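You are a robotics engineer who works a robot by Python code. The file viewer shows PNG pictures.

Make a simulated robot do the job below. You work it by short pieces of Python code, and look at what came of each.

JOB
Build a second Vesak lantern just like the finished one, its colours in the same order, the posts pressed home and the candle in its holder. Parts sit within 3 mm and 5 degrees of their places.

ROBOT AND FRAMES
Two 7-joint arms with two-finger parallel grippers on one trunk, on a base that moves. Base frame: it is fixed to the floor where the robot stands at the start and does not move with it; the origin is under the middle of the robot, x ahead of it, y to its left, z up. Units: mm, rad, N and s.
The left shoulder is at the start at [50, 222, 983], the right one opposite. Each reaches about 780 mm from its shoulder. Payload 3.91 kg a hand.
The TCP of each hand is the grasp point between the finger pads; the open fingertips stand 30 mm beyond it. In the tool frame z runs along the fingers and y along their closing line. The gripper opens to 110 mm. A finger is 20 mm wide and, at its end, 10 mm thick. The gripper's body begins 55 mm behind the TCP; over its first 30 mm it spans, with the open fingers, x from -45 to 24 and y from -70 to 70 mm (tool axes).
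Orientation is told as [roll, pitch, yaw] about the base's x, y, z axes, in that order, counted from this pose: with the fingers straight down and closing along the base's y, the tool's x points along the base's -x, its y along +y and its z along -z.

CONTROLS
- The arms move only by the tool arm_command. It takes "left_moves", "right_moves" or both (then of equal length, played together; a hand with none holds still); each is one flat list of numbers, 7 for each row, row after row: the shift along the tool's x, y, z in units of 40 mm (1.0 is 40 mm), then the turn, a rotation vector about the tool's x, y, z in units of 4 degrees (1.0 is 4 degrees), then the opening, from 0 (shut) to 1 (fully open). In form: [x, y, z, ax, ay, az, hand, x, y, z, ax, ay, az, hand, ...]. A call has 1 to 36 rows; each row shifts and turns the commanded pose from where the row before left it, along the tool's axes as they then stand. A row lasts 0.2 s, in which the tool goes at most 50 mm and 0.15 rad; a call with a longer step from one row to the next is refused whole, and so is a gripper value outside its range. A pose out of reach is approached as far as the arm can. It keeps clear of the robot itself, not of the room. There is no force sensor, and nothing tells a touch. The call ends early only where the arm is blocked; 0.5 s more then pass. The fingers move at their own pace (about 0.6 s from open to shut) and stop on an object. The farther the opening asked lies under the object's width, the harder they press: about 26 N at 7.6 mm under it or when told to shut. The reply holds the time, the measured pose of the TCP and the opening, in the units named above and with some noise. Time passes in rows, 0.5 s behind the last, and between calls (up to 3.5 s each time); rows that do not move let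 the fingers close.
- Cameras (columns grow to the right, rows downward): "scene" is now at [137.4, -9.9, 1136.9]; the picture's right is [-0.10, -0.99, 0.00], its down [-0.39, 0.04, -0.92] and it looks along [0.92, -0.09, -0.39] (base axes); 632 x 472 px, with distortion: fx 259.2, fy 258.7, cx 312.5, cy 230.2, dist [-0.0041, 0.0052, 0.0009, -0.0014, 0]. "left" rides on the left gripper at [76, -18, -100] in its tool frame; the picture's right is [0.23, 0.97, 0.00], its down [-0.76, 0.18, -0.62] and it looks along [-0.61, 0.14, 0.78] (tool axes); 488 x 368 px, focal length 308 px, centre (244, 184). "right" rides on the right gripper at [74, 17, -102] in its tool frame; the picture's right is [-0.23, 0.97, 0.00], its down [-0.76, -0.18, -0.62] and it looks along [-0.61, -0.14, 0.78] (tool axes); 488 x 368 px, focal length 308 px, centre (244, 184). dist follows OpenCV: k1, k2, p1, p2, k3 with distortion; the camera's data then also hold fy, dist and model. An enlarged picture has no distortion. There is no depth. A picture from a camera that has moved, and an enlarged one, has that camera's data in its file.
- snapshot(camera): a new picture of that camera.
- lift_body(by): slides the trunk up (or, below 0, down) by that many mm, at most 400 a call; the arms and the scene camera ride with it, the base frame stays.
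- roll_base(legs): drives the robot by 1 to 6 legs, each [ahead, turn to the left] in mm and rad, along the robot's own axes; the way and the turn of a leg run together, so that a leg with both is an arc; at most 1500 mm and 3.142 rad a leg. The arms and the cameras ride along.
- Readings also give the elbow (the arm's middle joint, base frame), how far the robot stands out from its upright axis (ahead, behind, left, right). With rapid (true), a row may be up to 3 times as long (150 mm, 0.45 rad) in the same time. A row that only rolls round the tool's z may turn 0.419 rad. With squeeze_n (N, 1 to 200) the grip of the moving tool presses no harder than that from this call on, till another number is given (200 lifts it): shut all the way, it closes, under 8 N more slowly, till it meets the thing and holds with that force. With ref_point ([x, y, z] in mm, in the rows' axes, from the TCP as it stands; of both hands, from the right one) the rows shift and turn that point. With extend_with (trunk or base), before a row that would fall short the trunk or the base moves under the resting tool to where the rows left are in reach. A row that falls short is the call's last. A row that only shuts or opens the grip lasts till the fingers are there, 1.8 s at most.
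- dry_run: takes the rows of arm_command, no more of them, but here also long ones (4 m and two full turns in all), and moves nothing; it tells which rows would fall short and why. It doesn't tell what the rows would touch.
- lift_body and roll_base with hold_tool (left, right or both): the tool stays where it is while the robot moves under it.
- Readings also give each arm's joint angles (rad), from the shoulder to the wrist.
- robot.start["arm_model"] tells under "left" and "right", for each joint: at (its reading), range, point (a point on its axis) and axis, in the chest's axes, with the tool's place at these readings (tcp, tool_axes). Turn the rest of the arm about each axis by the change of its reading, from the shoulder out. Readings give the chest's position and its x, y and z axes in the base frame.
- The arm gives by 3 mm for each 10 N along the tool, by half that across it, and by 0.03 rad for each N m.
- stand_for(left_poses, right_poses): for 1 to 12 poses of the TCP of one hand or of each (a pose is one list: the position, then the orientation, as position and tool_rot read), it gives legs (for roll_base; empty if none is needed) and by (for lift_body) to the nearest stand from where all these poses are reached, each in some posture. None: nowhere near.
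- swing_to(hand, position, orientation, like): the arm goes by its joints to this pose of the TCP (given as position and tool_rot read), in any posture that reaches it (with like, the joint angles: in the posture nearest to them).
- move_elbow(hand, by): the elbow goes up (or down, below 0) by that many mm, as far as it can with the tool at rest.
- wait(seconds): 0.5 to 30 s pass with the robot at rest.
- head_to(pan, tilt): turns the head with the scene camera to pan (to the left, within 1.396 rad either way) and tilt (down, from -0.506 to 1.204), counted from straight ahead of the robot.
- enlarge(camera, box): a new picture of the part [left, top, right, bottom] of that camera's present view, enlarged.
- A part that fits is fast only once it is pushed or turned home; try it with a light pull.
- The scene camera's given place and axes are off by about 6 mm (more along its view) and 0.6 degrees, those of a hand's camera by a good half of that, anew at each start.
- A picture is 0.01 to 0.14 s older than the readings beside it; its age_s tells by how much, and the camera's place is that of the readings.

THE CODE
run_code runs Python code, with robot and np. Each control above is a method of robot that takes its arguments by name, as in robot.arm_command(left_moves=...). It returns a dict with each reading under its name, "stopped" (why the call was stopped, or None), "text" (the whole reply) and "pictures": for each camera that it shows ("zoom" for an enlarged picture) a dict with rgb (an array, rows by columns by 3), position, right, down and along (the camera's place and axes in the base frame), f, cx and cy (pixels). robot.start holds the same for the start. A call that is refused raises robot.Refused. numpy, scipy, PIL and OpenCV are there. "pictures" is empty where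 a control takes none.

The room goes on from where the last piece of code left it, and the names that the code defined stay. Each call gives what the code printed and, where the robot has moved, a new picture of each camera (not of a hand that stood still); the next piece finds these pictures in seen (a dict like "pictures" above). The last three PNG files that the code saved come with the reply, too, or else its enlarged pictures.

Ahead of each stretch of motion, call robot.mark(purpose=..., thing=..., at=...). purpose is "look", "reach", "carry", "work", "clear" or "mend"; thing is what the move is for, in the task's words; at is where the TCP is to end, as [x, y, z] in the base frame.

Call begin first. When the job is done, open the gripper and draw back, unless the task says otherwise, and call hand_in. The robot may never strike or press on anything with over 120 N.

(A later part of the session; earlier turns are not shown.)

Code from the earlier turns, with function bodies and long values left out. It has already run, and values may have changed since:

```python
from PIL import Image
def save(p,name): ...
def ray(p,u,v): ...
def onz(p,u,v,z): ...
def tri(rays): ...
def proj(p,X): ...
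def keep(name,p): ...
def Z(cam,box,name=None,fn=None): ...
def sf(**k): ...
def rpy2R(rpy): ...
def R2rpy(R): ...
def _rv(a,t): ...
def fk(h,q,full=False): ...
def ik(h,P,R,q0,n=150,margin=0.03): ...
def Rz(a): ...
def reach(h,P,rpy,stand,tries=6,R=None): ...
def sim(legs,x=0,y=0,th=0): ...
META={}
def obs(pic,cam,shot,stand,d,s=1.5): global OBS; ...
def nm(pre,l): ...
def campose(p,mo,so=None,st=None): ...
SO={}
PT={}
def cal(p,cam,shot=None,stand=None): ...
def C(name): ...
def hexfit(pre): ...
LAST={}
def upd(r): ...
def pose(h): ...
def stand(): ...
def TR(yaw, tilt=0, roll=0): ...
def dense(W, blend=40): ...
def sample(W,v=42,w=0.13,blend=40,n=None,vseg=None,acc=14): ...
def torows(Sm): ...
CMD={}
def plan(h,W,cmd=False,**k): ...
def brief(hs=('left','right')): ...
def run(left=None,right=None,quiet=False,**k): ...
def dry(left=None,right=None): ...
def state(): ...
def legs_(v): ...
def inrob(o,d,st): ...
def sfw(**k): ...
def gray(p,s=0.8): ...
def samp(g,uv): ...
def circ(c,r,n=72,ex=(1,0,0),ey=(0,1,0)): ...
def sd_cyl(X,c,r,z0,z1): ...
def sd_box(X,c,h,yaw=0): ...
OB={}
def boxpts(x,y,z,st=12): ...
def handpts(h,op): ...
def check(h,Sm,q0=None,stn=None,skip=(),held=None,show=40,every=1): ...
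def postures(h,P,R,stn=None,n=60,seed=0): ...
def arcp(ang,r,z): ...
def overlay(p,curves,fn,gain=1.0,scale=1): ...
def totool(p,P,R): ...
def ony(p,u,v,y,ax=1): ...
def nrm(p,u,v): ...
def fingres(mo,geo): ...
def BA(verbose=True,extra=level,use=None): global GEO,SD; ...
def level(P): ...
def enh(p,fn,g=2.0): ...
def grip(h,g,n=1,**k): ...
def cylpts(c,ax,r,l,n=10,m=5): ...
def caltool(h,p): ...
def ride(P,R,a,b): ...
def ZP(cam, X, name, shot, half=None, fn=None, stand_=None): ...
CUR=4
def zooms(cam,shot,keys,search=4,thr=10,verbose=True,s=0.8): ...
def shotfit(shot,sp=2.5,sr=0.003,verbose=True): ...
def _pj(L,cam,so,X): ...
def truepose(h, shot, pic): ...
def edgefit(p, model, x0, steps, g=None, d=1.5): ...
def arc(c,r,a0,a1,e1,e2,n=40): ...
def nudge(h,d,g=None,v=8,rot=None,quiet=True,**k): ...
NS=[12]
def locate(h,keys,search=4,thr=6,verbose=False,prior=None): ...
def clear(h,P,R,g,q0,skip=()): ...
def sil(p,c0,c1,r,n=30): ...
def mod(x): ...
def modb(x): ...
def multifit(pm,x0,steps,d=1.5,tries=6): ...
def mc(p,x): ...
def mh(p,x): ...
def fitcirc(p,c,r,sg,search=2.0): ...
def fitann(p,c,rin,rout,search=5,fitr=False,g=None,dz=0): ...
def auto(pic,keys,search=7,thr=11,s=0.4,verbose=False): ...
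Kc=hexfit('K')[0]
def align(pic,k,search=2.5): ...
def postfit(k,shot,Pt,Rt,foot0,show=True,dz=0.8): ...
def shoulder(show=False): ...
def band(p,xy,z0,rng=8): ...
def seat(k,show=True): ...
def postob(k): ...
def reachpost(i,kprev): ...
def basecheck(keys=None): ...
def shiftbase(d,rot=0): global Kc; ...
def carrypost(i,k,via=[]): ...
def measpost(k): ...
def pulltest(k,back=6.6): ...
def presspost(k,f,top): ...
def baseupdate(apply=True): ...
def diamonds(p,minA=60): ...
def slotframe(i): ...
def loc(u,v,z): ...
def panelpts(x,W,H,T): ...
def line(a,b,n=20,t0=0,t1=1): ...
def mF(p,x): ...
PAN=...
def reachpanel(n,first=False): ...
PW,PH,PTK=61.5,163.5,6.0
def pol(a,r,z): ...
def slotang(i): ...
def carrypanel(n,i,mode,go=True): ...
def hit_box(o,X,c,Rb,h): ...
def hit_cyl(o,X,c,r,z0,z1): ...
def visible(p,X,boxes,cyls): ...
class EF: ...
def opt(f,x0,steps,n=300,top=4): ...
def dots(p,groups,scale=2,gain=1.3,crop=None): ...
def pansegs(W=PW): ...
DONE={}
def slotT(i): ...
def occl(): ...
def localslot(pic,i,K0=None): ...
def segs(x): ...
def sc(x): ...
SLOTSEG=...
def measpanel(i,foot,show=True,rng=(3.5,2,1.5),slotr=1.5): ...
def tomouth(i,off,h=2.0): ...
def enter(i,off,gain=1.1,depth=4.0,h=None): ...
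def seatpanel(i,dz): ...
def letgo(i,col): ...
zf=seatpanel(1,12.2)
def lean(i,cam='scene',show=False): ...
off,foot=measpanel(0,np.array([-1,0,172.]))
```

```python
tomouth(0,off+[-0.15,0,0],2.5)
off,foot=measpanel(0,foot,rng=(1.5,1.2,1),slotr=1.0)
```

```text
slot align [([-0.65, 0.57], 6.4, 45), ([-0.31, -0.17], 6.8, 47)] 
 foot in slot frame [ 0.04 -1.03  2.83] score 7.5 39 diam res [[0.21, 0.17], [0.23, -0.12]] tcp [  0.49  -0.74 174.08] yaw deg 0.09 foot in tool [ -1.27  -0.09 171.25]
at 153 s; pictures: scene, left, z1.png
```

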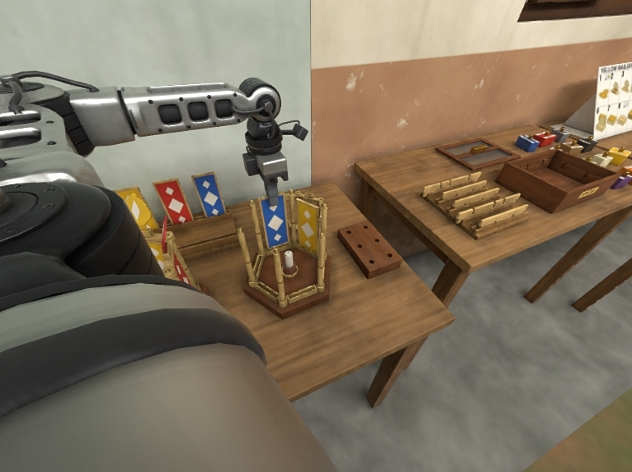

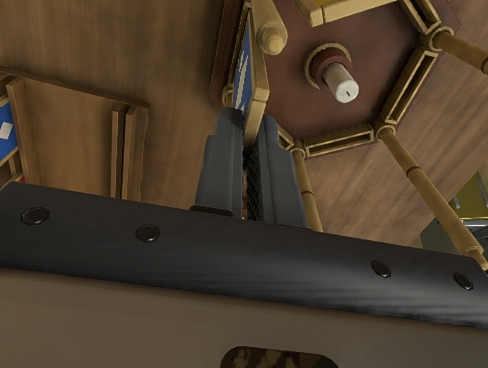

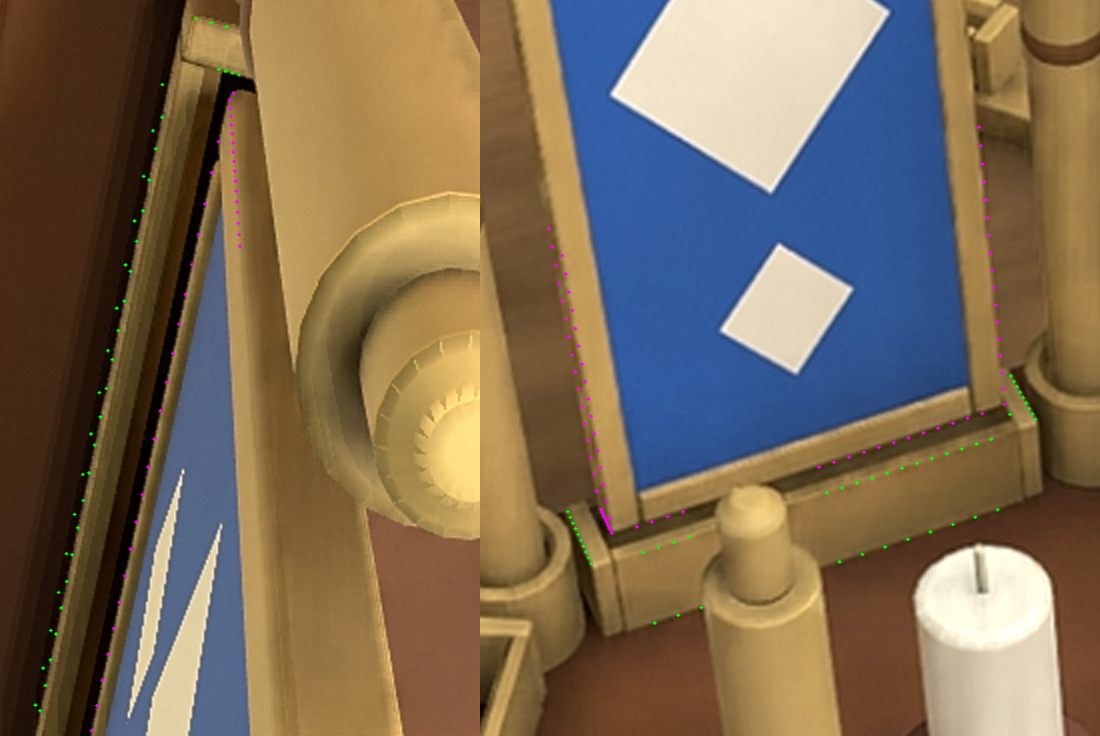

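```python
def insert(i,off,foot,col):
    z0=LAST['left_position'][2];cz0=CMD['left'][0][2]
    enter(i,off,gain=0.9,depth=5.0)
    lag=(LAST['left_position'][2]-z0)-(CMD['left'][0][2]-cz0);print('lag %.1f'%lag)
    if lag>2.6:
        measpanel(i,foot,rng=(1.2,1.,1),slotr=0.8);return False
    nudge('left',[0,0,-11.4],v=6,quiet=False);zf=LAST['left_position'][2]-foot[2];print('foot z %.1f'%zf)
    if zf>768.6:
        measpanel(i,foot,rng=(1.2,1.,1),slotr=0.8);return False
    letgo(i,col);return True
ok=insert(0,off*[1,0.8,1],foot,'blue')
if ok:
    reachpanel('F2');lean(0);lean(1)
```

```text
left [913.9, 35.8, 947.0] [0.002, 0.005, 1.659] w 4.9 q [1.511, 1.602, -1.597, 1.794, -1.587, 1.484, -0.091] elb [841.6, 315.9, 1160.4]
t 154.6 stand [ 337.3  183.3   -1.2 1162.3] stopped None
 err left [1.03 1.19 0.9 ] [-0.3   0.09  0.06]
["left joints allow a turn about the tool's z of: [2.793, -2.967]"]
lag 0.8
left [913.5, 34.6, 938.1] [0.0, 0.003, 1.659] w 4.9 q [1.492, 1.597, -1.609, 1.792, -1.593, 1.452, -0.086] elb [845.0, 315.0, 1159.2]
t 155.3 stand [ 337.1  183.5   -1.2 1162.4] stopped None
 err left [ 0.63 -0.01  3.4 ] [-0.17 -0.02  0.06]
["left joints allow a turn about the tool's z of: [2.793, -2.967]"]
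foot z 766.9
left width 23.8 stopped None
rows 15 unreach [] q end [ 1.69  2.25 -1.73  1.44 -1.63  1.49 -1.12] elbow [ 729.64  462.85 1139.35]
  near: [((3.2), 'fing', 'slot0', 0), ((6.8), 'fing', 'panF2', 15), ((19.0), 'body', 'fin', 13)]
every row is in reach
left [1002.9, 369.4, 924.3] [-0.004, -0.001, 1.606] w 29.6 q [1.721, 2.244, -1.754, 1.431, -1.655, 1.491, -1.136] elb [730.6, 462.0, 1137.5]
t 159.4 stand [ 337.6  183.3   -1.2 1168.1] stopped None
 err left [ 1.9  2.1 -0.7] [ 0.07 -0.23 -0.16]
["left joints allow a turn about the tool's z of: [1.745, -4.189]"]
slot 0 along -0.1 top lean -6.4 mm score 7.5 126
slot 1 along 1.1 top lean -1.5 mm score 7.0 126
at 159 s; pictures: scene, left, 532_zoom.png, 534_zoom.png
```

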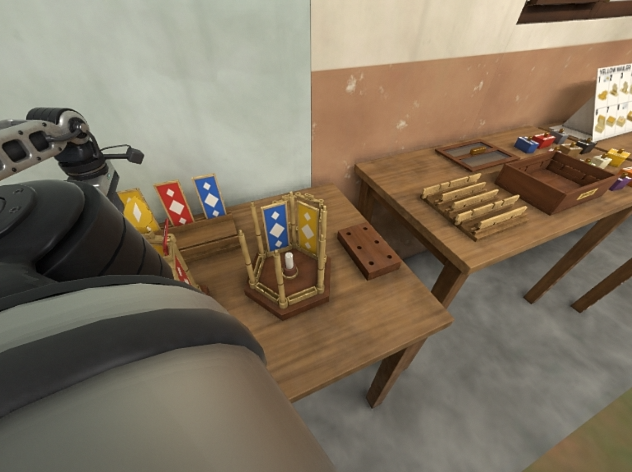

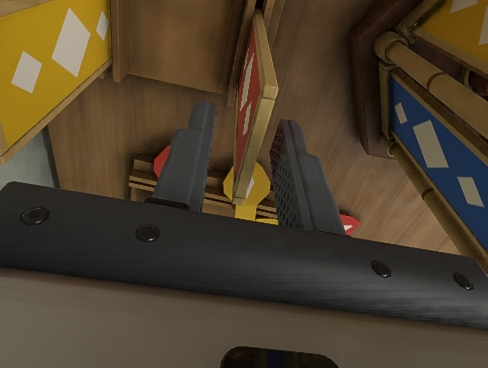

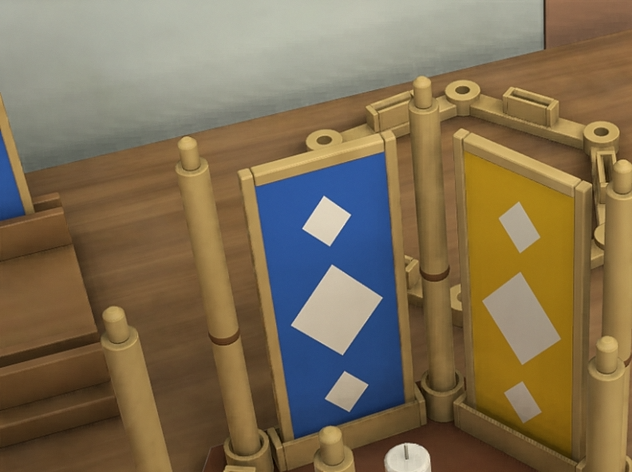

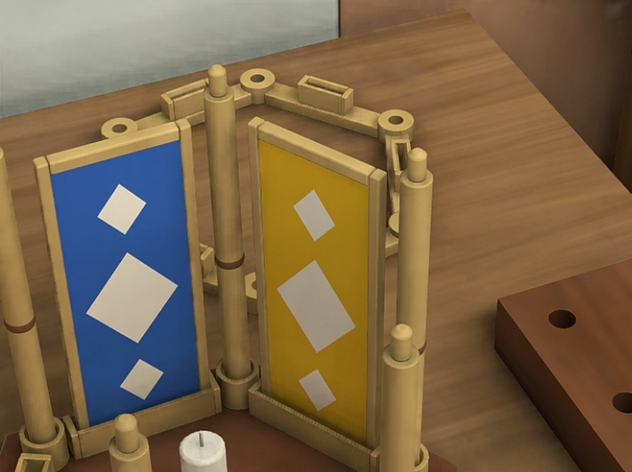

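```python
def finlean(pic,i,show=None):
    a,b=PT['H%d'%i],PT['H%d'%((i+1)%6)];c=(a+b)/2;t=(b-a)*[1,1,0];t/=np.linalg.norm(t);Rs=np.c_[t,np.cross([0,0,1],t),[0,0,1]];f=c*[1,1,0]+[0,0,766.2];p=C(pic);sg=np.sign((p['position']-f)@Rs[:,1]);out=[]
    for d in diamonds(p):
        o,dd=ray(p,*d[0])
        for h in (32.4,81.7,131):
            X=onz(p,*d[0],766.2+h);L=(X-f)@Rs
            if abs(L[0])<5 and abs(L[1]-sg*2.4)<9: out.append((h,round(float(L[0]),1),round(float(L[1]-sg*2.4),1)))
    print(pic,i,out)
for pic in ['s1_fin','s3_fin','s3_fp2','s3_fp','l3_fin']:
    for i in range(6): finlean(pic,i)
def newlean(i,cam='scene'):
    c,Rs=slotT(i);f=c*[1,1,0]+[0,0,766.2];NS[0]+=1;n=cam[0]+str(NS[0])
    ZP(cam,np.array([f+Rs@[a,0,b] for a in (-40,40) for b in (10,170)]),n+'_t',n);p=C(n+'_t');sg=np.sign((p['position']-f)@Rs[:,1]);out=[]
    for d in diamonds(p):
        for h in (32.4,81.7,131):
            L=(onz(p,*d[0],766.2+h)-f)@Rs
            if abs(L[0])<5 and abs(L[1]-sg*2.4)<9: out.append((h,round(float(L[0]),1),round(float(L[1]-sg*2.4),1)))
    print('new',i,sorted(out))
newlean(0);newlean(1)
Z('left',[120,140,370,240],'l70_pet','z1.png');META['l70_pet']=('left','l70',4)
```

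```text
s1_fin 0 [(131, -4.0, -3.9)]
s1_fin 1 []
s1_fin 2 []
s1_fin 3 [(32.4, 0.3, 0.6), (81.7, 0.3, 0.8), (131, 0.3, 0.9)]
s1_fin 4 [(81.7, -0.7, 0.4)]
s1_fin 5 [(32.4, -3.1, -2.0)]
s3_fin 0 [(81.7, -0.2, 0.0), (131, -0.3, -0.1)]
s3_fin 1 [(81.7, -2.6, 2.9)]
s3_fin 2 []
s3_fin 3 [(32.4, 0.2, -0.1), (81.7, 0.3, 0.0), (131, 0.2, 0.1)]
s3_fin 4 []
s3_fin 5 []
s3_fp2 0 [(81.7, -0.2, -0.4), (131, -0.2, -0.5)]
s3_fp2 1 [(81.7, -2.4, 2.7), (131, 0.3, -0.4)]
s3_fp2 2 []
s3_fp2 3 []
s3_fp2 4 []
s3_fp2 5 []
s3_fp 0 [(131, -0.2, -0.4)]
s3_fp 1 [(131, 0.3, -0.3)]
s3_fp 2 []
s3_fp 3 []
s3_fp 4 []
s3_fp 5 []
l3_fin 0 [(131, 0.1, -0.0), (81.7, 0.1, -0.1)]
l3_fin 1 [(131, 0.1, 0.1), (81.7, 0.2, 0.0)]
l3_fin 2 []
l3_fin 3 []
l3_fin 4 []
l3_fin 5 []
new 0 [(32.4, 0.1, -0.9), (81.7, 0.0, -2.7), (131, -0.0, -4.3)]
new 1 [(81.7, 1.0, -0.3), (131, 0.9, -0.5)]
at 159 s; pictures: z1.png
```

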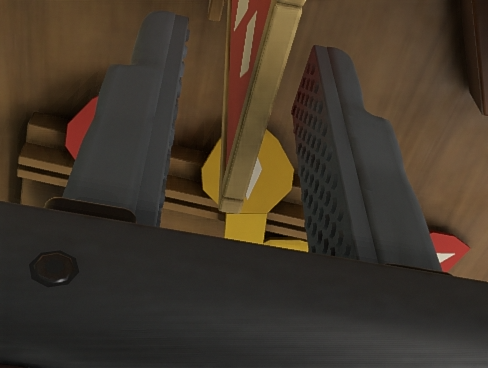

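```python
grip('left',0.0)
carrypanel('F2',2,'orbit')
off,foot=measpanel(2,np.array([1.5,0,170.]),rng=(3.5,2.5,1.5))
```

```text
left width 5.1 stopped None
rows 66 unreach [] q end [ 1.63  1.34 -1.69  1.98 -1.58  1.51 -1.73] elbow [ 860.23  238.33 1170.92]
  near: [((8.6), 'held', 'inK2', 64), ((8.6), 'held', 'inK3', 64), ((9.7), 'held', 'rails', 66), ((18.9), 'body', 'fin', 5), ((21.3), 'held', 'slot1', 66)]
every row is in reach
left [801.4, -43.3, 963.4] [-0.001, -0.001, -0.432] w 5.0 q [1.59, 1.344, -1.641, 1.984, -1.588, 1.52, -1.73] elb [858.5, 240.3, 1165.7]
t 167.1 stand [ 337.6  183.3   -1.2 1168.4] stopped None
 err left [-0.18  0.51  0.2 ] [-0.08 -0.03  0.26]
["left joints allow a turn about the tool's z of: [1.222, -4.712]"]
slot align [([-0.91, -0.16], 5.8, 43), ([0.08, -0.32], 9.4, 41)] 
 foot in slot frame [ 5.25 -1.11 11.79] score 8.3 22 diam res [] tcp [  1.43  -1.31 181.8 ] yaw deg 0.29 foot in tool [  3.37  -0.17 170.02]
at 167 s; pictures: scene, left, z1.png
```

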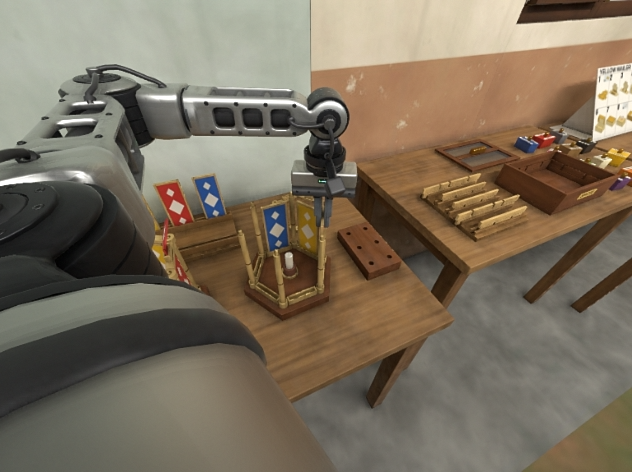

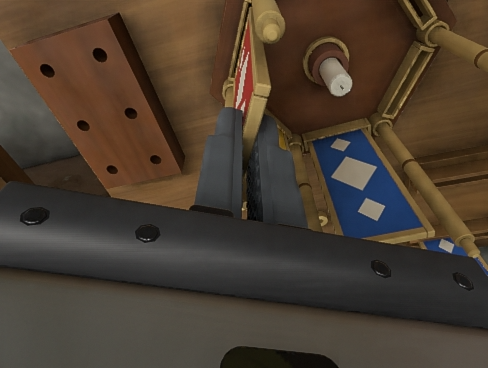

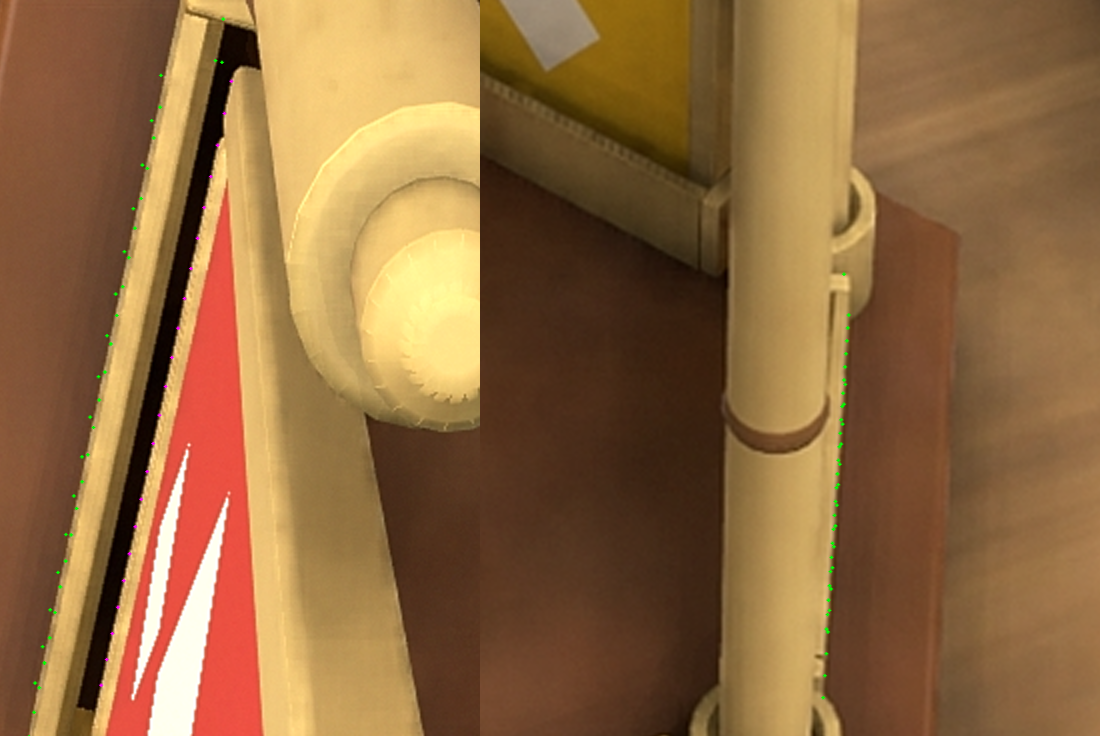

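```python
def basesegs():
    S_=[]
    for j in range(6):
        c,Rs=slotT(j)
        for a,b,n,w in SLOTSEG: S_.append((c+Rs@np.array(a,float)-Kc,c+Rs@np.array(b,float)-Kc,n,w))
        K=PT['K%d'%j];C_=circ(K,9.76,24)
        for a,b in zip(C_,np.roll(C_,1,0)): S_.append((a-Kc,b-Kc,2,1))
    return S_
def handalign(h,shot,extra_bx=[],rng=3.5,show=False):
    base=cal(robot.snapshot(camera=h)['pictures'][h],h);uv=proj(base,circ(Kc,100));lo=np.clip(uv.min(0),[0,0],[488,230]);hi=np.clip(uv.max(0),[0,0],[488,230])
    w=max(hi[0]-lo[0],(hi[1]-lo[1])*488/368,120);x0=min(max(0,(lo[0]+hi[0]-w)/2),488-w);y0=lo[1]
    SO.pop(shot,None);Z(h,[x0,y0,x0+w,y0+w*368/488],shot+'_w');META[shot+'_w']=(h,shot,CUR);p=C(shot+'_w')
    Pt,Rt=truepose(h,shot,shot+'_w');bx,cy=occl();w_=LAST[h+'_width']/2
    bx=bx+extra_bx+[(Pt+Rt@[0,s_*(w_+9),-15],Rt,np.array([12,10,46.])) for s_ in (1,-1)]+[(Pt+Rt@[-10,0,-95],Rt,np.array([36,66,41.]))]+[(slotT(j)[0]-[0,0,7.7],slotT(j)[1],np.array([34.6,6.6,7.5])) for j in range(6)]
    e=EF(p,basesegs(),(Kc,np.eye(3)),bx,cy,0.7)
    x,sc=opt(lambda x:e.score((Kc+x[:3],Rz(x[3]/100)),0.9)-0.02*x[2]**2-0.1*x[3]**2,[0,0,0,0],[rng,rng,1.5,.3],900)
    Rm=Rz(-x[3]/100);o=Kc+Rm@(p['position']-Kc-x[:3]);SO[shot]=np.r_[o-p['position'],0,0,-x[3]/100]
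    print('hand align',x,'score %.1f'%sc,len(e.L))
    if show: Image.fromarray(dots(p,[e.pts((Kc+x[:3],Rz(x[3]/100)))],2,1.3)).save('z2.png')
def measpanel(i,foot,show=True,rng=(3.5,2,1.5),slotr=0.8):
    NS[0]+=1;l='l%d'%NS[0];s_='s%d'%NS[0]
    P,R=pose('left');handalign('left',l,[(P+R@(foot-[0,0,PH/2]),R,np.array([PW/2+2,5,PH/2+2]))])
    Z('left',[200,0,300,75],l+'_a');META[l+'_a']=('left',l,4);c,Rs=slotT(i)
    ZP('scene',np.array([c+Rs[:,0]*45,c-Rs[:,0]*45,c+[0,0,115]]),s_+'_a',s_)
    Pt,Rt=truepose('left',l,l+'_a');f0=Pt+Rt@foot;ex=Rt[:,0]*np.sign(Rt[:,0]@Rs[:,0]);ez=-Rt[:,2];Rp_=np.c_[ex,np.cross(ez,ex),ez]
    bx,cy=occl();P_=[];sbox=(c-[0,0,7.7],Rs,np.array([34.6,6.6,7.5]))
    cyh=[(a,6.0,b,936) for a,r_,b,d in cy[:6]]+cy[6:]
    hand=[(Pt+Rt@[0,0,-15],Rt,np.array([11,14,45.])),(Pt+Rt@[-10,0,-95],Rt,np.array([36,64,40.]))]
    for n in (l,s_):
        p=C(n+'_a');pb=(f0+Rp_@[0,0,PH/2],Rp_,np.array([PW/2+.5,3.4,PH/2+.5]))
        e=EF(p,SLOTSEG,(c,Rs),bx+hand+[pb,sbox],cyh if n==l else cy,0.8)
        x,sc=opt(lambda x:e.score((c+Rs@[x[0],x[1],0],Rs),1.0)-0.5*(x@x),[0,0],[slotr,slotr],150)
        if len(e.L)<20: x=x*0
        q=dict(p);q['position']=p['position']-Rs@[x[0],x[1],0];P_.append((q,e,x,sc))
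    sh=Rs@[*P_[0][2],0];f0=f0-sh
    own=(f0+Rp_@[0,0,PH/2],Rp_,np.array([PW/2-.1,2.9,PH/2-.1]))
    w=PW/2;sgx=np.sign(Rt[:,0]@ex);sgy=np.sign((P_[0][0]['position']-f0)@Rp_[:,1])
    segs_=[((-w,sgy*3,0),(w,sgy*3,0),24,.8),((sgx*w,sgy*2.6,0),(sgx*w,sgy*0.6,0),8,2.5),((sgx*(w-4.1),sgy*2.6,8),(sgx*(w-4.1),sgy*2.6,110),40,1),((-w+4,sgy*2.5,4.8),(w-4,sgy*2.5,4.8),24,.8)]
    E=EF(P_[0][0],segs_,(f0,Rp_),bx+hand,[])
    ps=P_[1][0];sg=np.sign((ps['position']-f0)@Rp_[:,1]);DM=[]
    for d in diamonds(ps):
        for h in (81.7,32.4,131):
            L=np.array([0,sg*2.4,h]);X=f0+Rp_@L;k=ps['f']/np.linalg.norm(X-ps['position'])
            vis=visible(ps,np.array([X+Rp_@[a,0,b] for a,b in ((0,0),(9,0),(-9,0),(0,9),(0,-9))]+([X+Rp_@[a,0,b] for a,b in ((19,0),(-19,0),(0,20),(0,-20))] if h==81.7 else [])),bx+hand,cy).all()
            if np.linalg.norm(proj(ps,X)[0]-d[0])<6*k and vis: DM.append((L,d[0],k))
    T=lambda x:(f0+Rs@x[:3],Rp_)
    def dres(x): return np.array([(proj(ps,T(x)[0]+Rp_@L)[0]-uv)/k for L,uv,k in DM]).reshape(-1,2)
    x,sc=opt(lambda x:E.score(T(x),1.2)-0.5*np.sqrt(1+(dres(x)**2).sum()*4)-0.15*x[2]**2-0.3*x[1]**2,[0,0,0],[rng[0],.7,rng[2]],700)
    f=T(x)[0];off=(f-c)@Rs;topo=(Pt-sh-c)@Rs
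    print('slot align',[(a[2].round(2).tolist(),round(float(a[3]),1),len(a[1].L)) for a in P_],'\n foot in slot frame',off,'score',round(float(E.score(T(x))),1),len(E.L),'diam res',dres(x).round(2).tolist(),'tcp',topo,'yaw deg %.2f'%np.degrees(np.arcsin(np.cross(Rs[:,0],ex)[2])),'foot in tool',(f-Pt+sh)@Rt)
    if show:
        E2=EF(ps,pansegs(),T(x),bx+hand+[(f+Rp_@[0,0,PH/2],Rp_,own[2])],cy)
        a=dots(P_[0][0],[P_[0][1].pts((c,Rs)),E.pts(T(x))],2,1.3)[:,250:730];b=dots(ps,[P_[1][1].pts((c,Rs)),E2.pts(T(x))],3,1.2,(c+[0,0,20],620,736))
        Image.fromarray(np.hstack([a,b])).save('z1.png')
    return off,(f-Pt+sh)@Rt
off,foot=measpanel(2,np.array([1.0,0,170.]),rng=(3,2.5,1.5))
```

```text
hand align [-1.97  1.06 -0.25 -0.11] score 7.5 334
slot align [([-0.35, -0.02], 7.1, 45), ([0.06, -0.32], 9.4, 41)] 
 foot in slot frame [-0.11 -0.89 11.93] score 7.4 93 diam res [] tcp [ -1.46  -1.32 182.05] yaw deg 0.35 foot in tool [  0.9   -0.41 170.12]
at 167 s; pictures: z1.png
```

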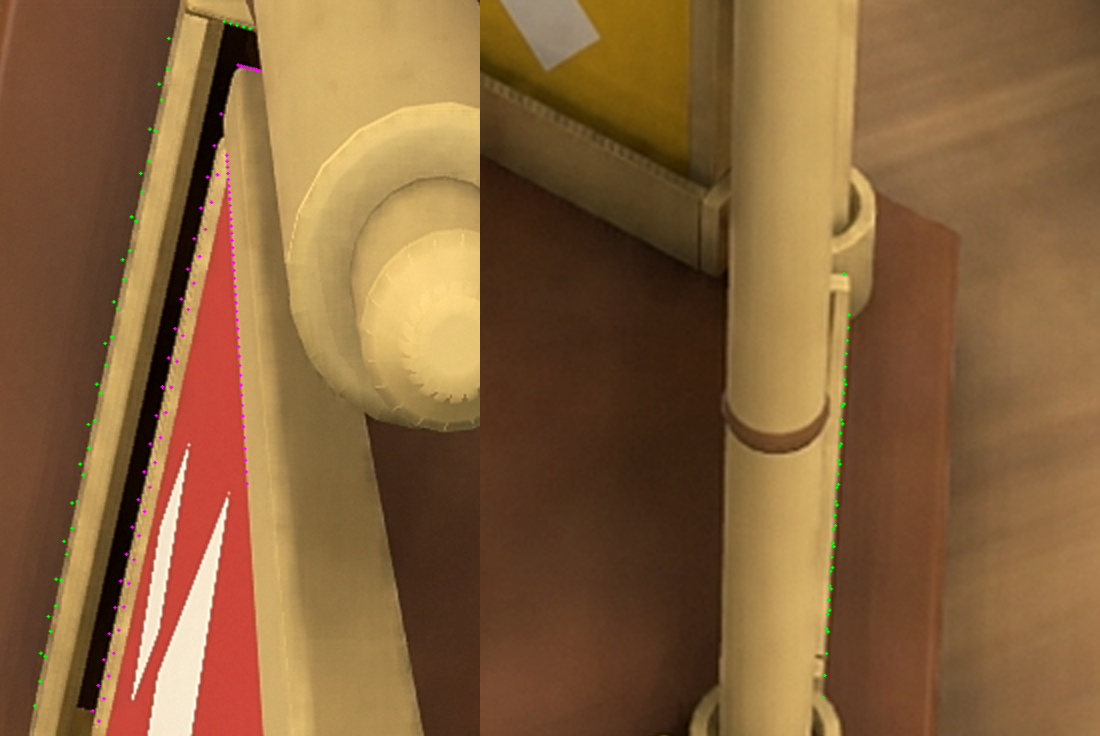

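```python
foot[1]=-0.1
tomouth(2,off+[-0.1,-0.25,0],2.5)
off,foot=measpanel(2,foot,rng=(1.0,1.2,.7))
```

```text
hand align [-0.76  0.64  0.78  0.15] score 7.3 336
slot align [([-0.19, 0.15], 6.6, 45), ([0.1, -0.22], 8.3, 41)] 
 foot in slot frame [-0.28  0.46  1.85] score 6.7 93 diam res [] tcp [ -1.35   0.34 171.99] yaw deg 0.33 foot in tool [  0.9   -0.39 170.14]
at 168 s; pictures: scene, left, z1.png
```

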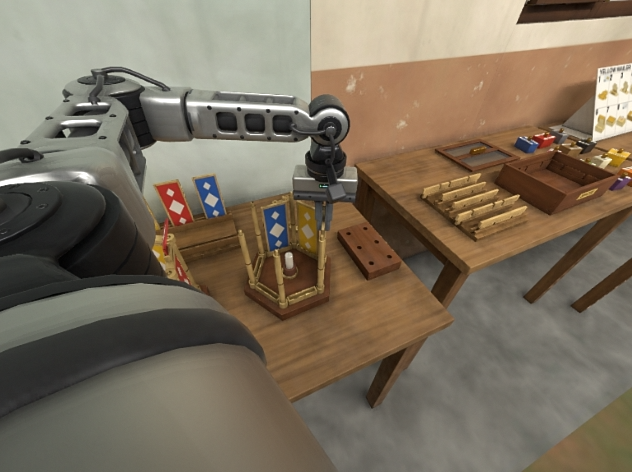

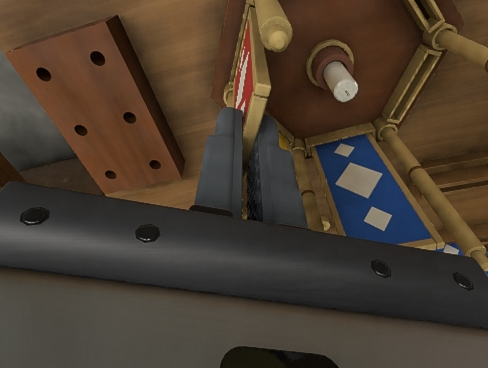

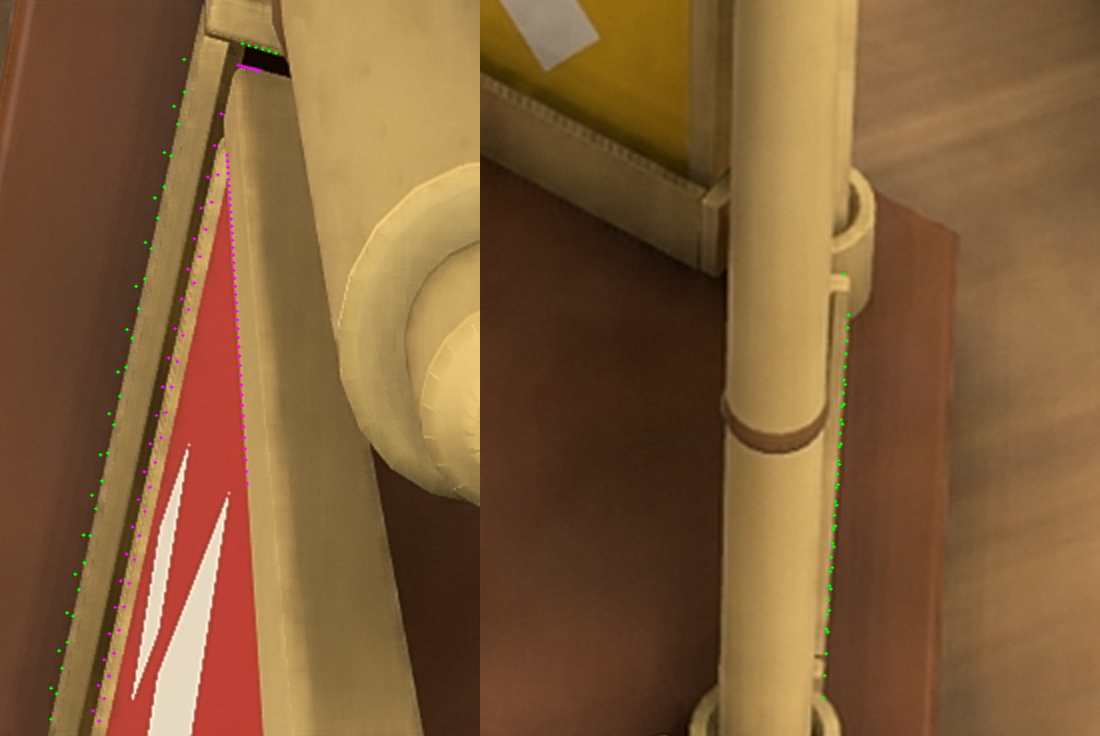

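```python
def insert(i,off,foot,col):
    z0=LAST['left_position'][2];cz0=CMD['left'][0][2]
    enter(i,off,gain=0.8,depth=5.0)
    lag=(LAST['left_position'][2]-z0)-(CMD['left'][0][2]-cz0);print('lag %.1f'%lag)
    if lag>2.6:
        measpanel(i,foot,rng=(1.2,1.,1),slotr=0.8);return False
    nudge('left',[0,0,-10.6],v=6,quiet=False);zf=LAST['left_position'][2]-foot[2];print('foot z %.1f'%zf)
    if zf>768.9:
        measpanel(i,foot,rng=(1.2,1.,1),slotr=0.8);return False
    letgo(i,col);return True
ok=insert(2,off-[0,0.25,0],foot,'red')
for n in PAN: PAN[n]=(PAN[n][0]-1.0,PAN[n][1]-0.3)
if ok:
    reachpanel('B0');newlean(0);newlean(1);lean(2,show=True)
```

```text
left [802.4, -44.6, 946.0] [-0.001, -0.001, -0.432] w 5.0 q [1.553, 1.335, -1.656, 1.976, -1.614, 1.477, -1.728] elb [861.0, 238.4, 1163.9]
t 169.1 stand [ 337.6  183.4   -1.2 1168.3] stopped None
 err left [ 1.61 -0.13 -0.92] [-0.08 -0.03  0.26]
["left joints allow a turn about the tool's z of: [1.222, -4.712]"]
lag -1.7
left [801.9, -44.3, 937.5] [-0.001, -0.001, -0.432] w 5.0 q [1.531, 1.332, -1.667, 1.972, -1.632, 1.45, -1.726] elb [858.7, 237.9, 1165.8]
t 169.8 stand [ 337.6  183.4   -1.2 1168.4] stopped None
 err left [1.11 0.17 1.18] [-0.08 -0.03  0.26]
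["left joints allow a turn about the tool's z of: [1.222, -4.712]"]
foot z 767.4
left width 23.9 stopped None
rows 25 unreach [] q end [ 1.48  1.51 -1.72  0.77 -1.4   1.4  -1.08] elbow [ 852.45  287.93 1161.62]
  near: [((4.2), 'fing', 'slot2', 0), ((5.8), 'fing', 'panB0', 25)]
every row is in reach
left [1117.8, 181.3, 925.8] [0.004, 0.005, 1.609] w 29.1 q [1.408, 1.501, -1.639, 0.754, -1.405, 1.407, -1.093] elb [850.2, 284.5, 1161.5]
t 176.2 stand [ 337.6  183.3   -1.2 1167.9] stopped None
 err left [1.2 0.2 0.8] [-0.3   0.22  0.01]
["left joints allow a turn about the tool's z of: [1.92, -4.014]"]
new 0 [(81.7, 0.2, -2.1), (131, 0.1, -3.6)]
new 1 [(81.7, 0.7, 0.0), (131, 0.3, 0.1)]
slot 2 along 0.0 top lean -5.7 mm score 7.7 81
at 176 s; pictures: scene, left, z2.png
```

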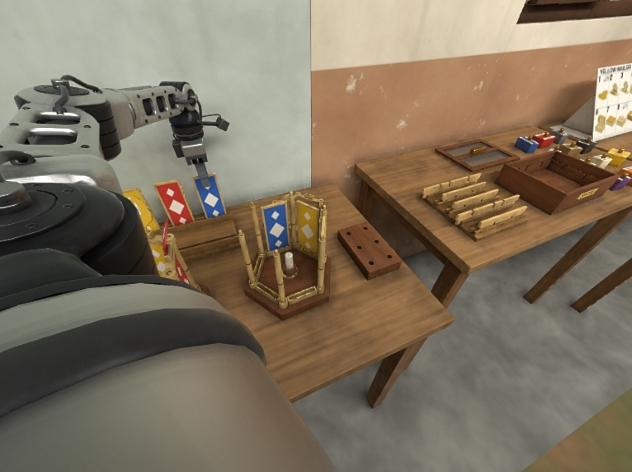

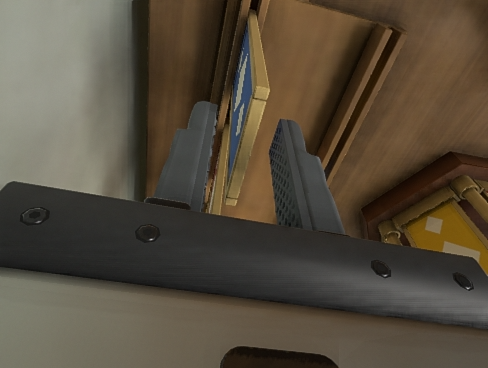

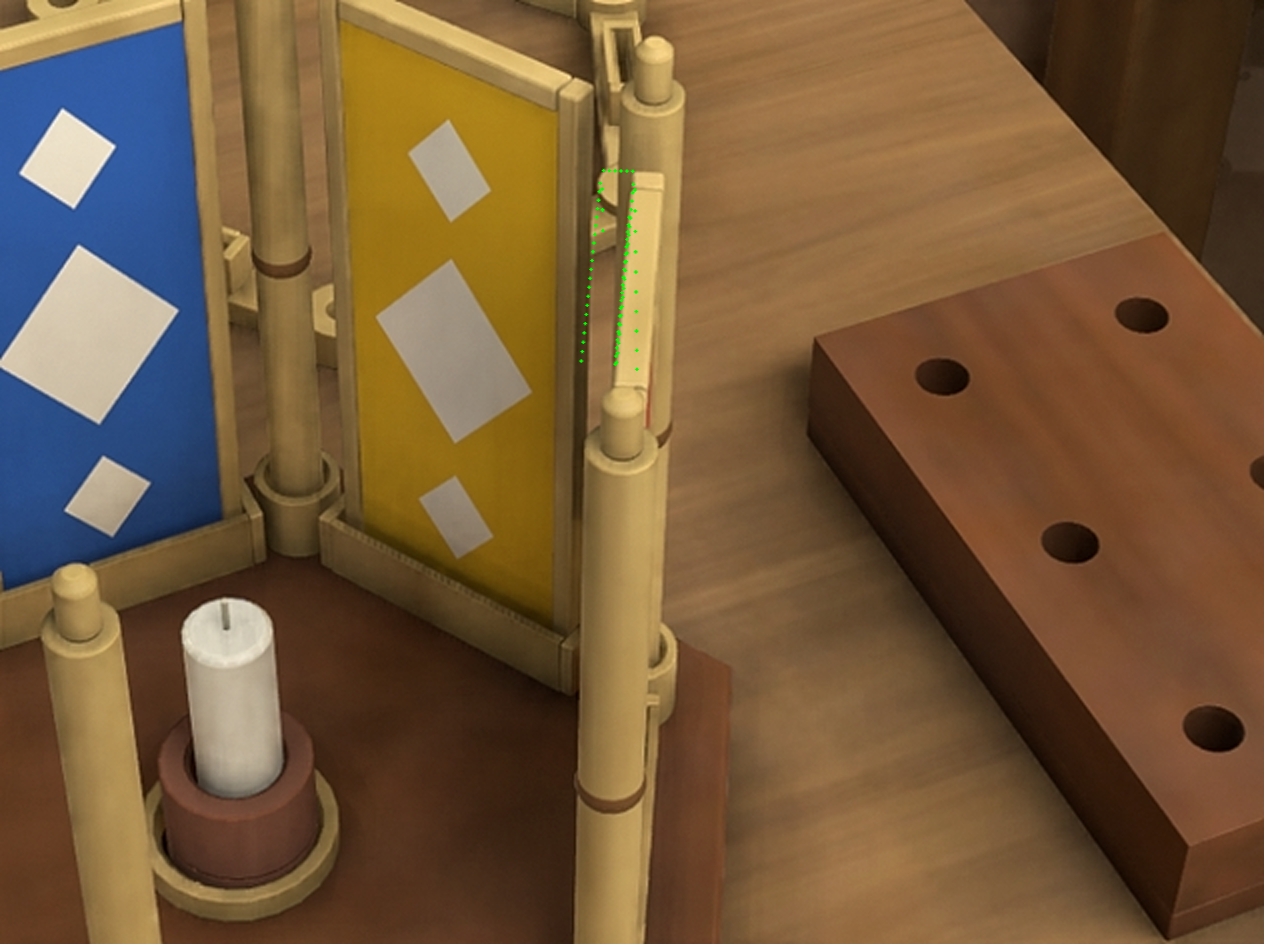

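```python
grip('left',0.0)
carrypanel('B0',3,'in',go=False)
```

```text
left width 4.8 stopped None
rows 48 unreach [] q end [ 1.47  1.53 -1.52  2.3  -1.61  1.53  0.49] elbow [ 851.03  293.73 1165.45]
  near: [((8.5), 'held', 'inK3', 39), ((8.5), 'held', 'inK4', 39), ((9.7), 'held', 'rails', 48), ((16.0), 'held', 'candle', 25), ((16.6), 'held', 'slot2', 37)]
every row is in reach
at 177 s; pictures: scene, left
```

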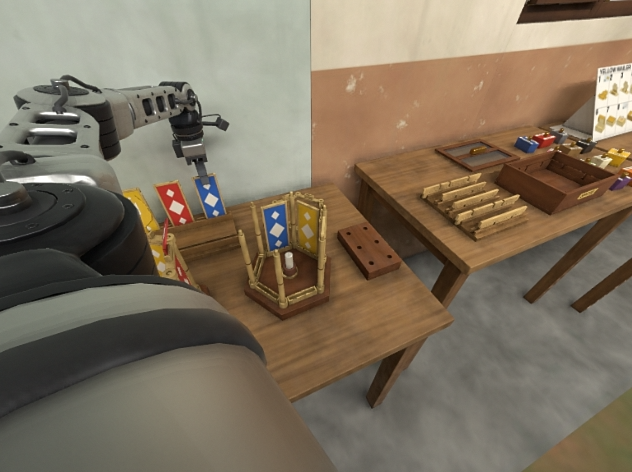

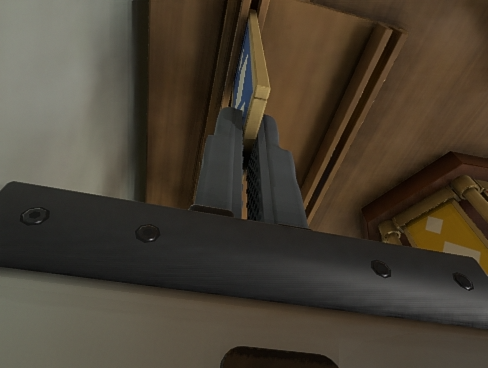

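```python
carrypanel('B0',3,'in')
off,foot=measpanel(3,np.array([0.,0,171.5]),rng=(3,2.5,1.5))
```

```text
rows 48 unreach [] q end [ 1.47  1.53 -1.52  2.3  -1.61  1.53  0.49] elbow [ 851.03  293.73 1165.45]
  near: [((8.5), 'held', 'inK3', 39), ((8.5), 'held', 'inK4', 39), ((9.7), 'held', 'rails', 48), ((16.0), 'held', 'candle', 25), ((16.6), 'held', 'slot2', 37)]
every row is in reach
left [755.8, 21.4, 964.1] [0.0, 0.0, 1.66] w 4.8 q [1.346, 1.529, -1.393, 2.3, -1.609, 1.541, 0.492] elb [852.3, 295.8, 1162.5]
t 182.2 stand [ 336.7  183.6   -1.2 1166.1] stopped None
 err left [-0.09 -0.11  0.9 ] [0.   0.   0.12]
["left joints allow a turn about the tool's z of: [3.491, -2.443]"]
hand align [ 0.54 -0.01 -0.69  0.05] score 7.2 350
slot align [([0.16, 0.18], 6.8, 47), ([0.45, 0.18], 8.2, 83)] 
 foot in slot frame [ 0.2  -1.71 10.82] score 5.8 93 diam res [[0.13, 0.1], [0.04, -0.01]] tcp [ -0.49  -1.43 182.09] yaw deg 0.15 foot in tool [ -0.53  -0.33 171.27]
at 182 s; pictures: scene, left, z1.png
```

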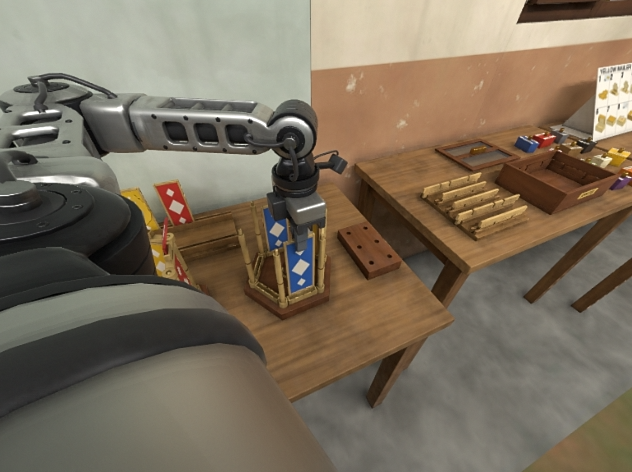

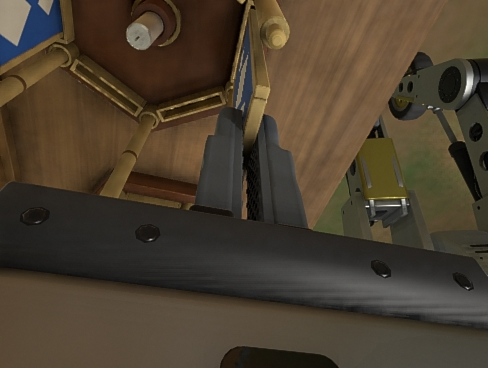

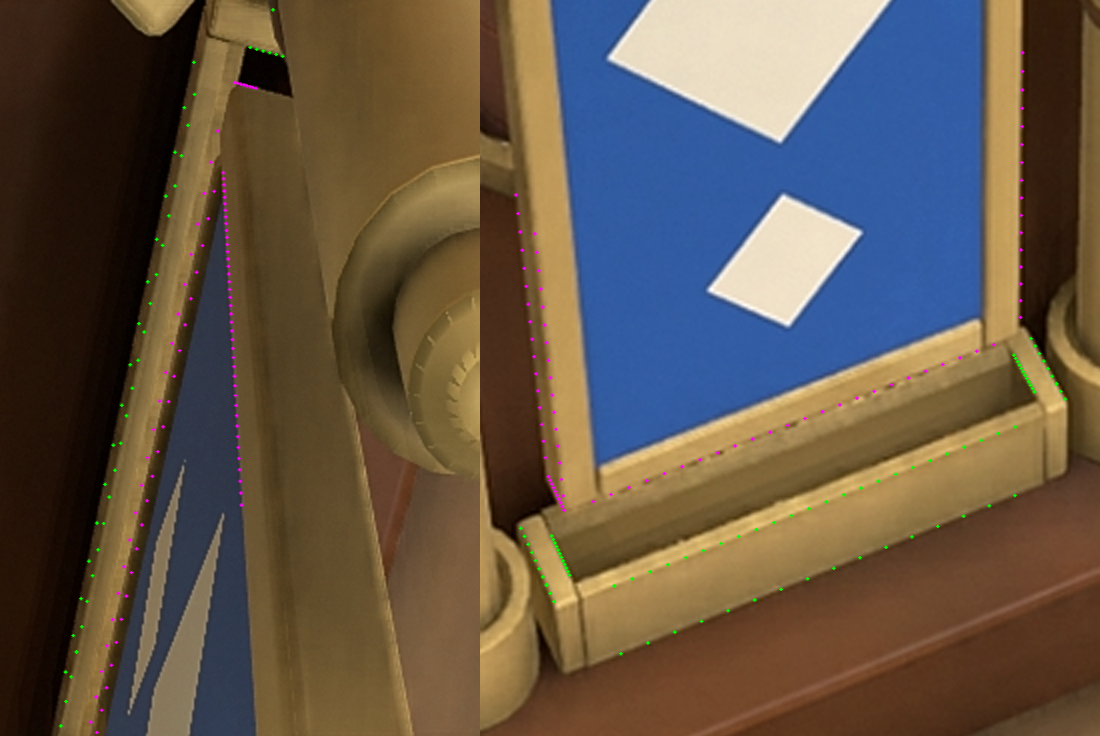

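```python
def debias(i,off,foot):
    c,Rs=slotT(i);R=pose('left')[1];return off+((R@[0,-0.1-foot[1],0])@Rs)*[0,1,0]
def finish(i,off,foot,col):
    o=debias(i,off,foot);foot=foot*[1,0,1]+[0,-0.1,0]
    tomouth(i,o*[1,.85,1],2.5)
    off,foot=measpanel(i,foot,rng=(1.0,1.2,.7));o=debias(i,off,foot)
    if abs(o[0])>1.0 or abs(o[1])>1.4: print('needs a look');return False,o,foot
    return insert(i,o,foot,col),o,foot
ok,off,foot=finish(3,off,foot,'blue')
if ok:
    reachpanel('B2');newlean(3)
```

```text
hand align [-0.44  1.44 -0.66  0.2 ] score 6.9 333
slot align [([0.33, 0.03], 6.3, 48), ([0.43, 0.32], 7.0, 78)] 
 foot in slot frame [ 0.38 -0.93  3.21] score 5.8 92 diam res [[0.29, 0.15], [0.09, -0.0]] tcp [ -0.04  -0.75 174.14] yaw deg 0.15 foot in tool [ -0.53  -0.33 170.93]
left [755.2, 20.6, 946.6] [0.0, 0.0, 1.66] w 4.8 q [1.307, 1.52, -1.419, 2.297, -1.655, 1.497, 0.501] elb [849.8, 291.4, 1161.2]
t 184.1 stand [ 336.6  183.6   -1.2 1166.1] stopped None
 err left [ 1.21 -0.25 -0.07] [0.   0.   0.12]
["left joints allow a turn about the tool's z of: [3.491, -2.443]"]
lag -0.3
left [755.4, 21.6, 936.8] [0.0, 0.0, 1.66] w 4.8 q [1.283, 1.517, -1.435, 2.293, -1.682, 1.468, 0.503] elb [850.9, 290.2, 1161.5]
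t 184.8 stand [ 336.3  183.9   -1.2 1166.2] stopped None
 err left [1.41 0.75 0.73] [0.   0.   0.12]
["left joints allow a turn about the tool's z of: [3.491, -2.443]"]
foot z 765.9
left width 23.8 stopped None
rows 19 unreach [] q end [ 1.47  1.75 -1.85  0.6  -1.25  1.38 -1.51] elbow [ 825.18  357.21 1164.  ]
  near: [((3.1), 'fing', 'slot3', 0), ((5.8), 'fing', 'panB2', 19), ((24.6), 'body', 'wall', 17)]
every row is in reach
left [1111.0, 370.7, 924.4] [-0.002, 0.004, 1.606] w 29.1 q [1.442, 1.752, -1.848, 0.607, -1.216, 1.361, -1.518] elb [824.2, 356.3, 1166.3]
t 189.8 stand [ 337.   183.7   -1.2 1168.2] stopped None
 err left [ 1.6 -0.2 -0.6] [-0.22 -0.12 -0.16]
["left joints allow a turn about the tool's z of: [1.396, -4.538]"]
new 3 [(32.4, 0.0, -0.9), (81.7, 0.1, -1.3), (131, 0.2, -1.9)]
at 190 s; pictures: scene, left, z1.png
```

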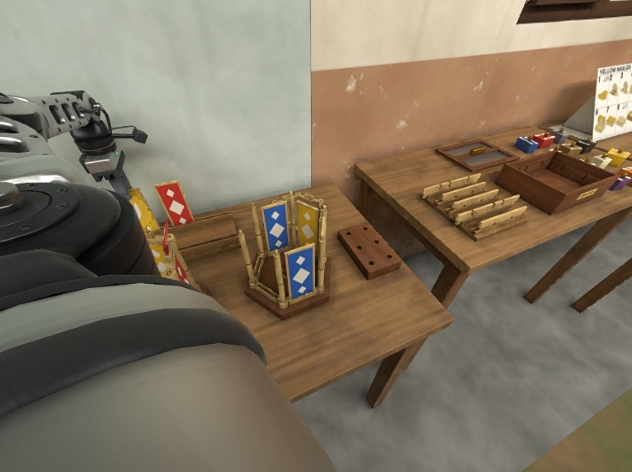

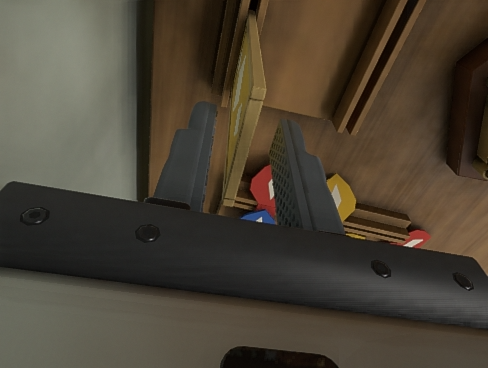

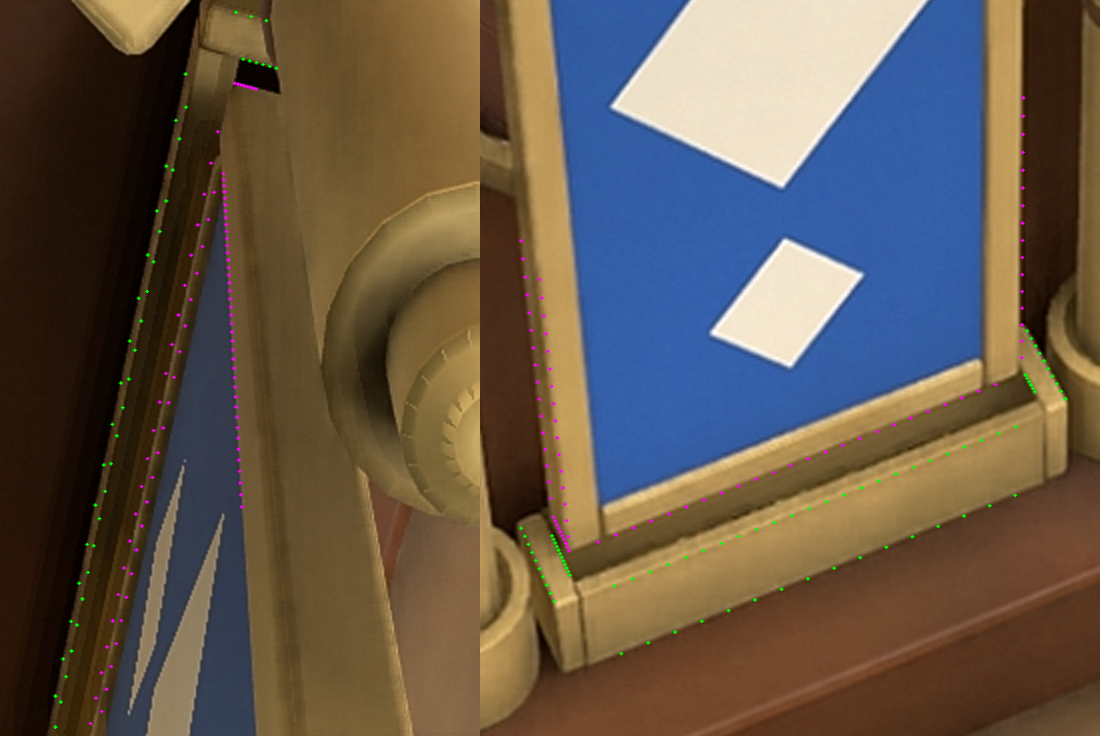

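```python
Z('left',[225,140,445,260],'l80_pet');META['l80_pet']=('left','l80',4)
grip('left',0.0)
carrypanel('B2',4,'in',go=False)
```

```text
left width 5.1 stopped None
rows 52 unreach [] q end [ 1.28  1.86 -1.39  2.36 -1.58  1.44 -0.81] elbow [ 811.62  379.22 1190.5 ]
  near: [((8.5), 'held', 'inK4', 43), ((8.5), 'held', 'inK5', 43), ((9.7), 'held', 'rails', 52), ((16.0), 'held', 'candle', 29), ((16.5), 'held', 'slot3', 41)]
every row is in reach
at 190 s; pictures: scene, left, 597_zoom.png
```

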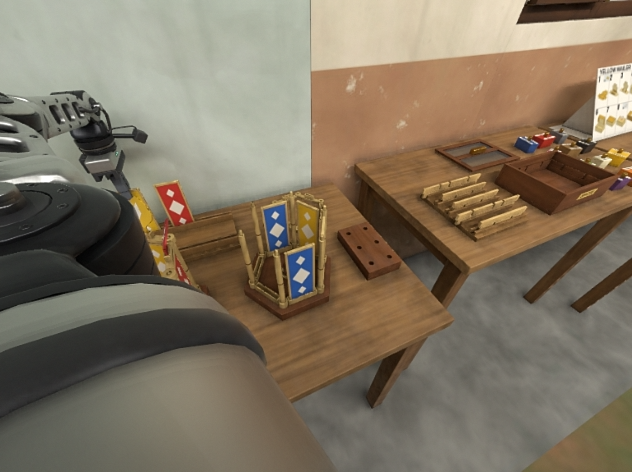

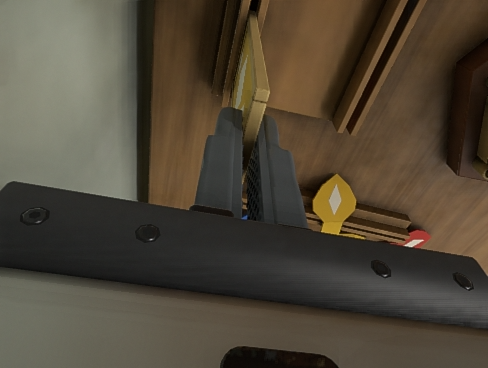

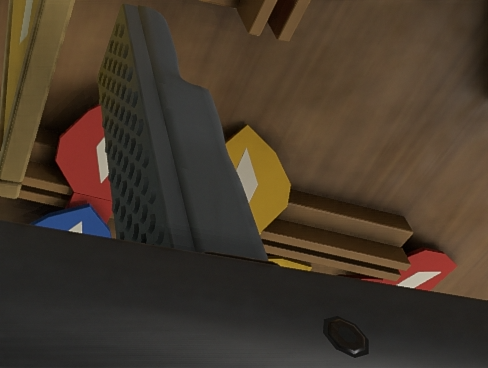

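```python
Z('left',[290,160,400,243],'l81_pet');META['l81_pet']=('left','l81',4)
carrypanel('B2',4,'in')
off,foot=measpanel(4,np.array([-0.5,0,170.5]),rng=(3,2.5,1.5))
```

```text
rows 52 unreach [] q end [ 1.28  1.86 -1.39  2.36 -1.58  1.44 -0.81] elbow [ 811.62  379.22 1190.5 ]
  near: [((8.5), 'held', 'inK4', 43), ((8.5), 'held', 'inK5', 43), ((9.7), 'held', 'rails', 52), ((16.0), 'held', 'candle', 29), ((16.5), 'held', 'slot3', 41)]
every row is in reach
left [789.4, 94.8, 963.4] [0.004, -0.001, 0.614] w 5.1 q [1.258, 1.862, -1.356, 2.367, -1.569, 1.45, -0.815] elb [810.0, 382.6, 1187.3]
t 196.0 stand [ 336.8  183.4   -1.2 1163.1] stopped None
 err left [-0.19  1.02  0.2 ] [0.22 0.08 0.2 ]
["left joints allow a turn about the tool's z of: [2.094, -3.665]"]
hand align [-0.12 -0.42 -1.65  0.12] score 6.5 307
slot align [([0.2, 0.12], 6.7, 46), ([-0.06, 0.35], 6.6, 74)] 
 foot in slot frame [3.44 0.23 9.62] score 5.1 92 diam res [[-0.36, -2.41]] tcp [  1.65  -0.19 182.04] yaw deg -0.00 foot in tool [ -1.69  -0.17 172.43]
at 196 s; pictures: scene, left, z1.png
```

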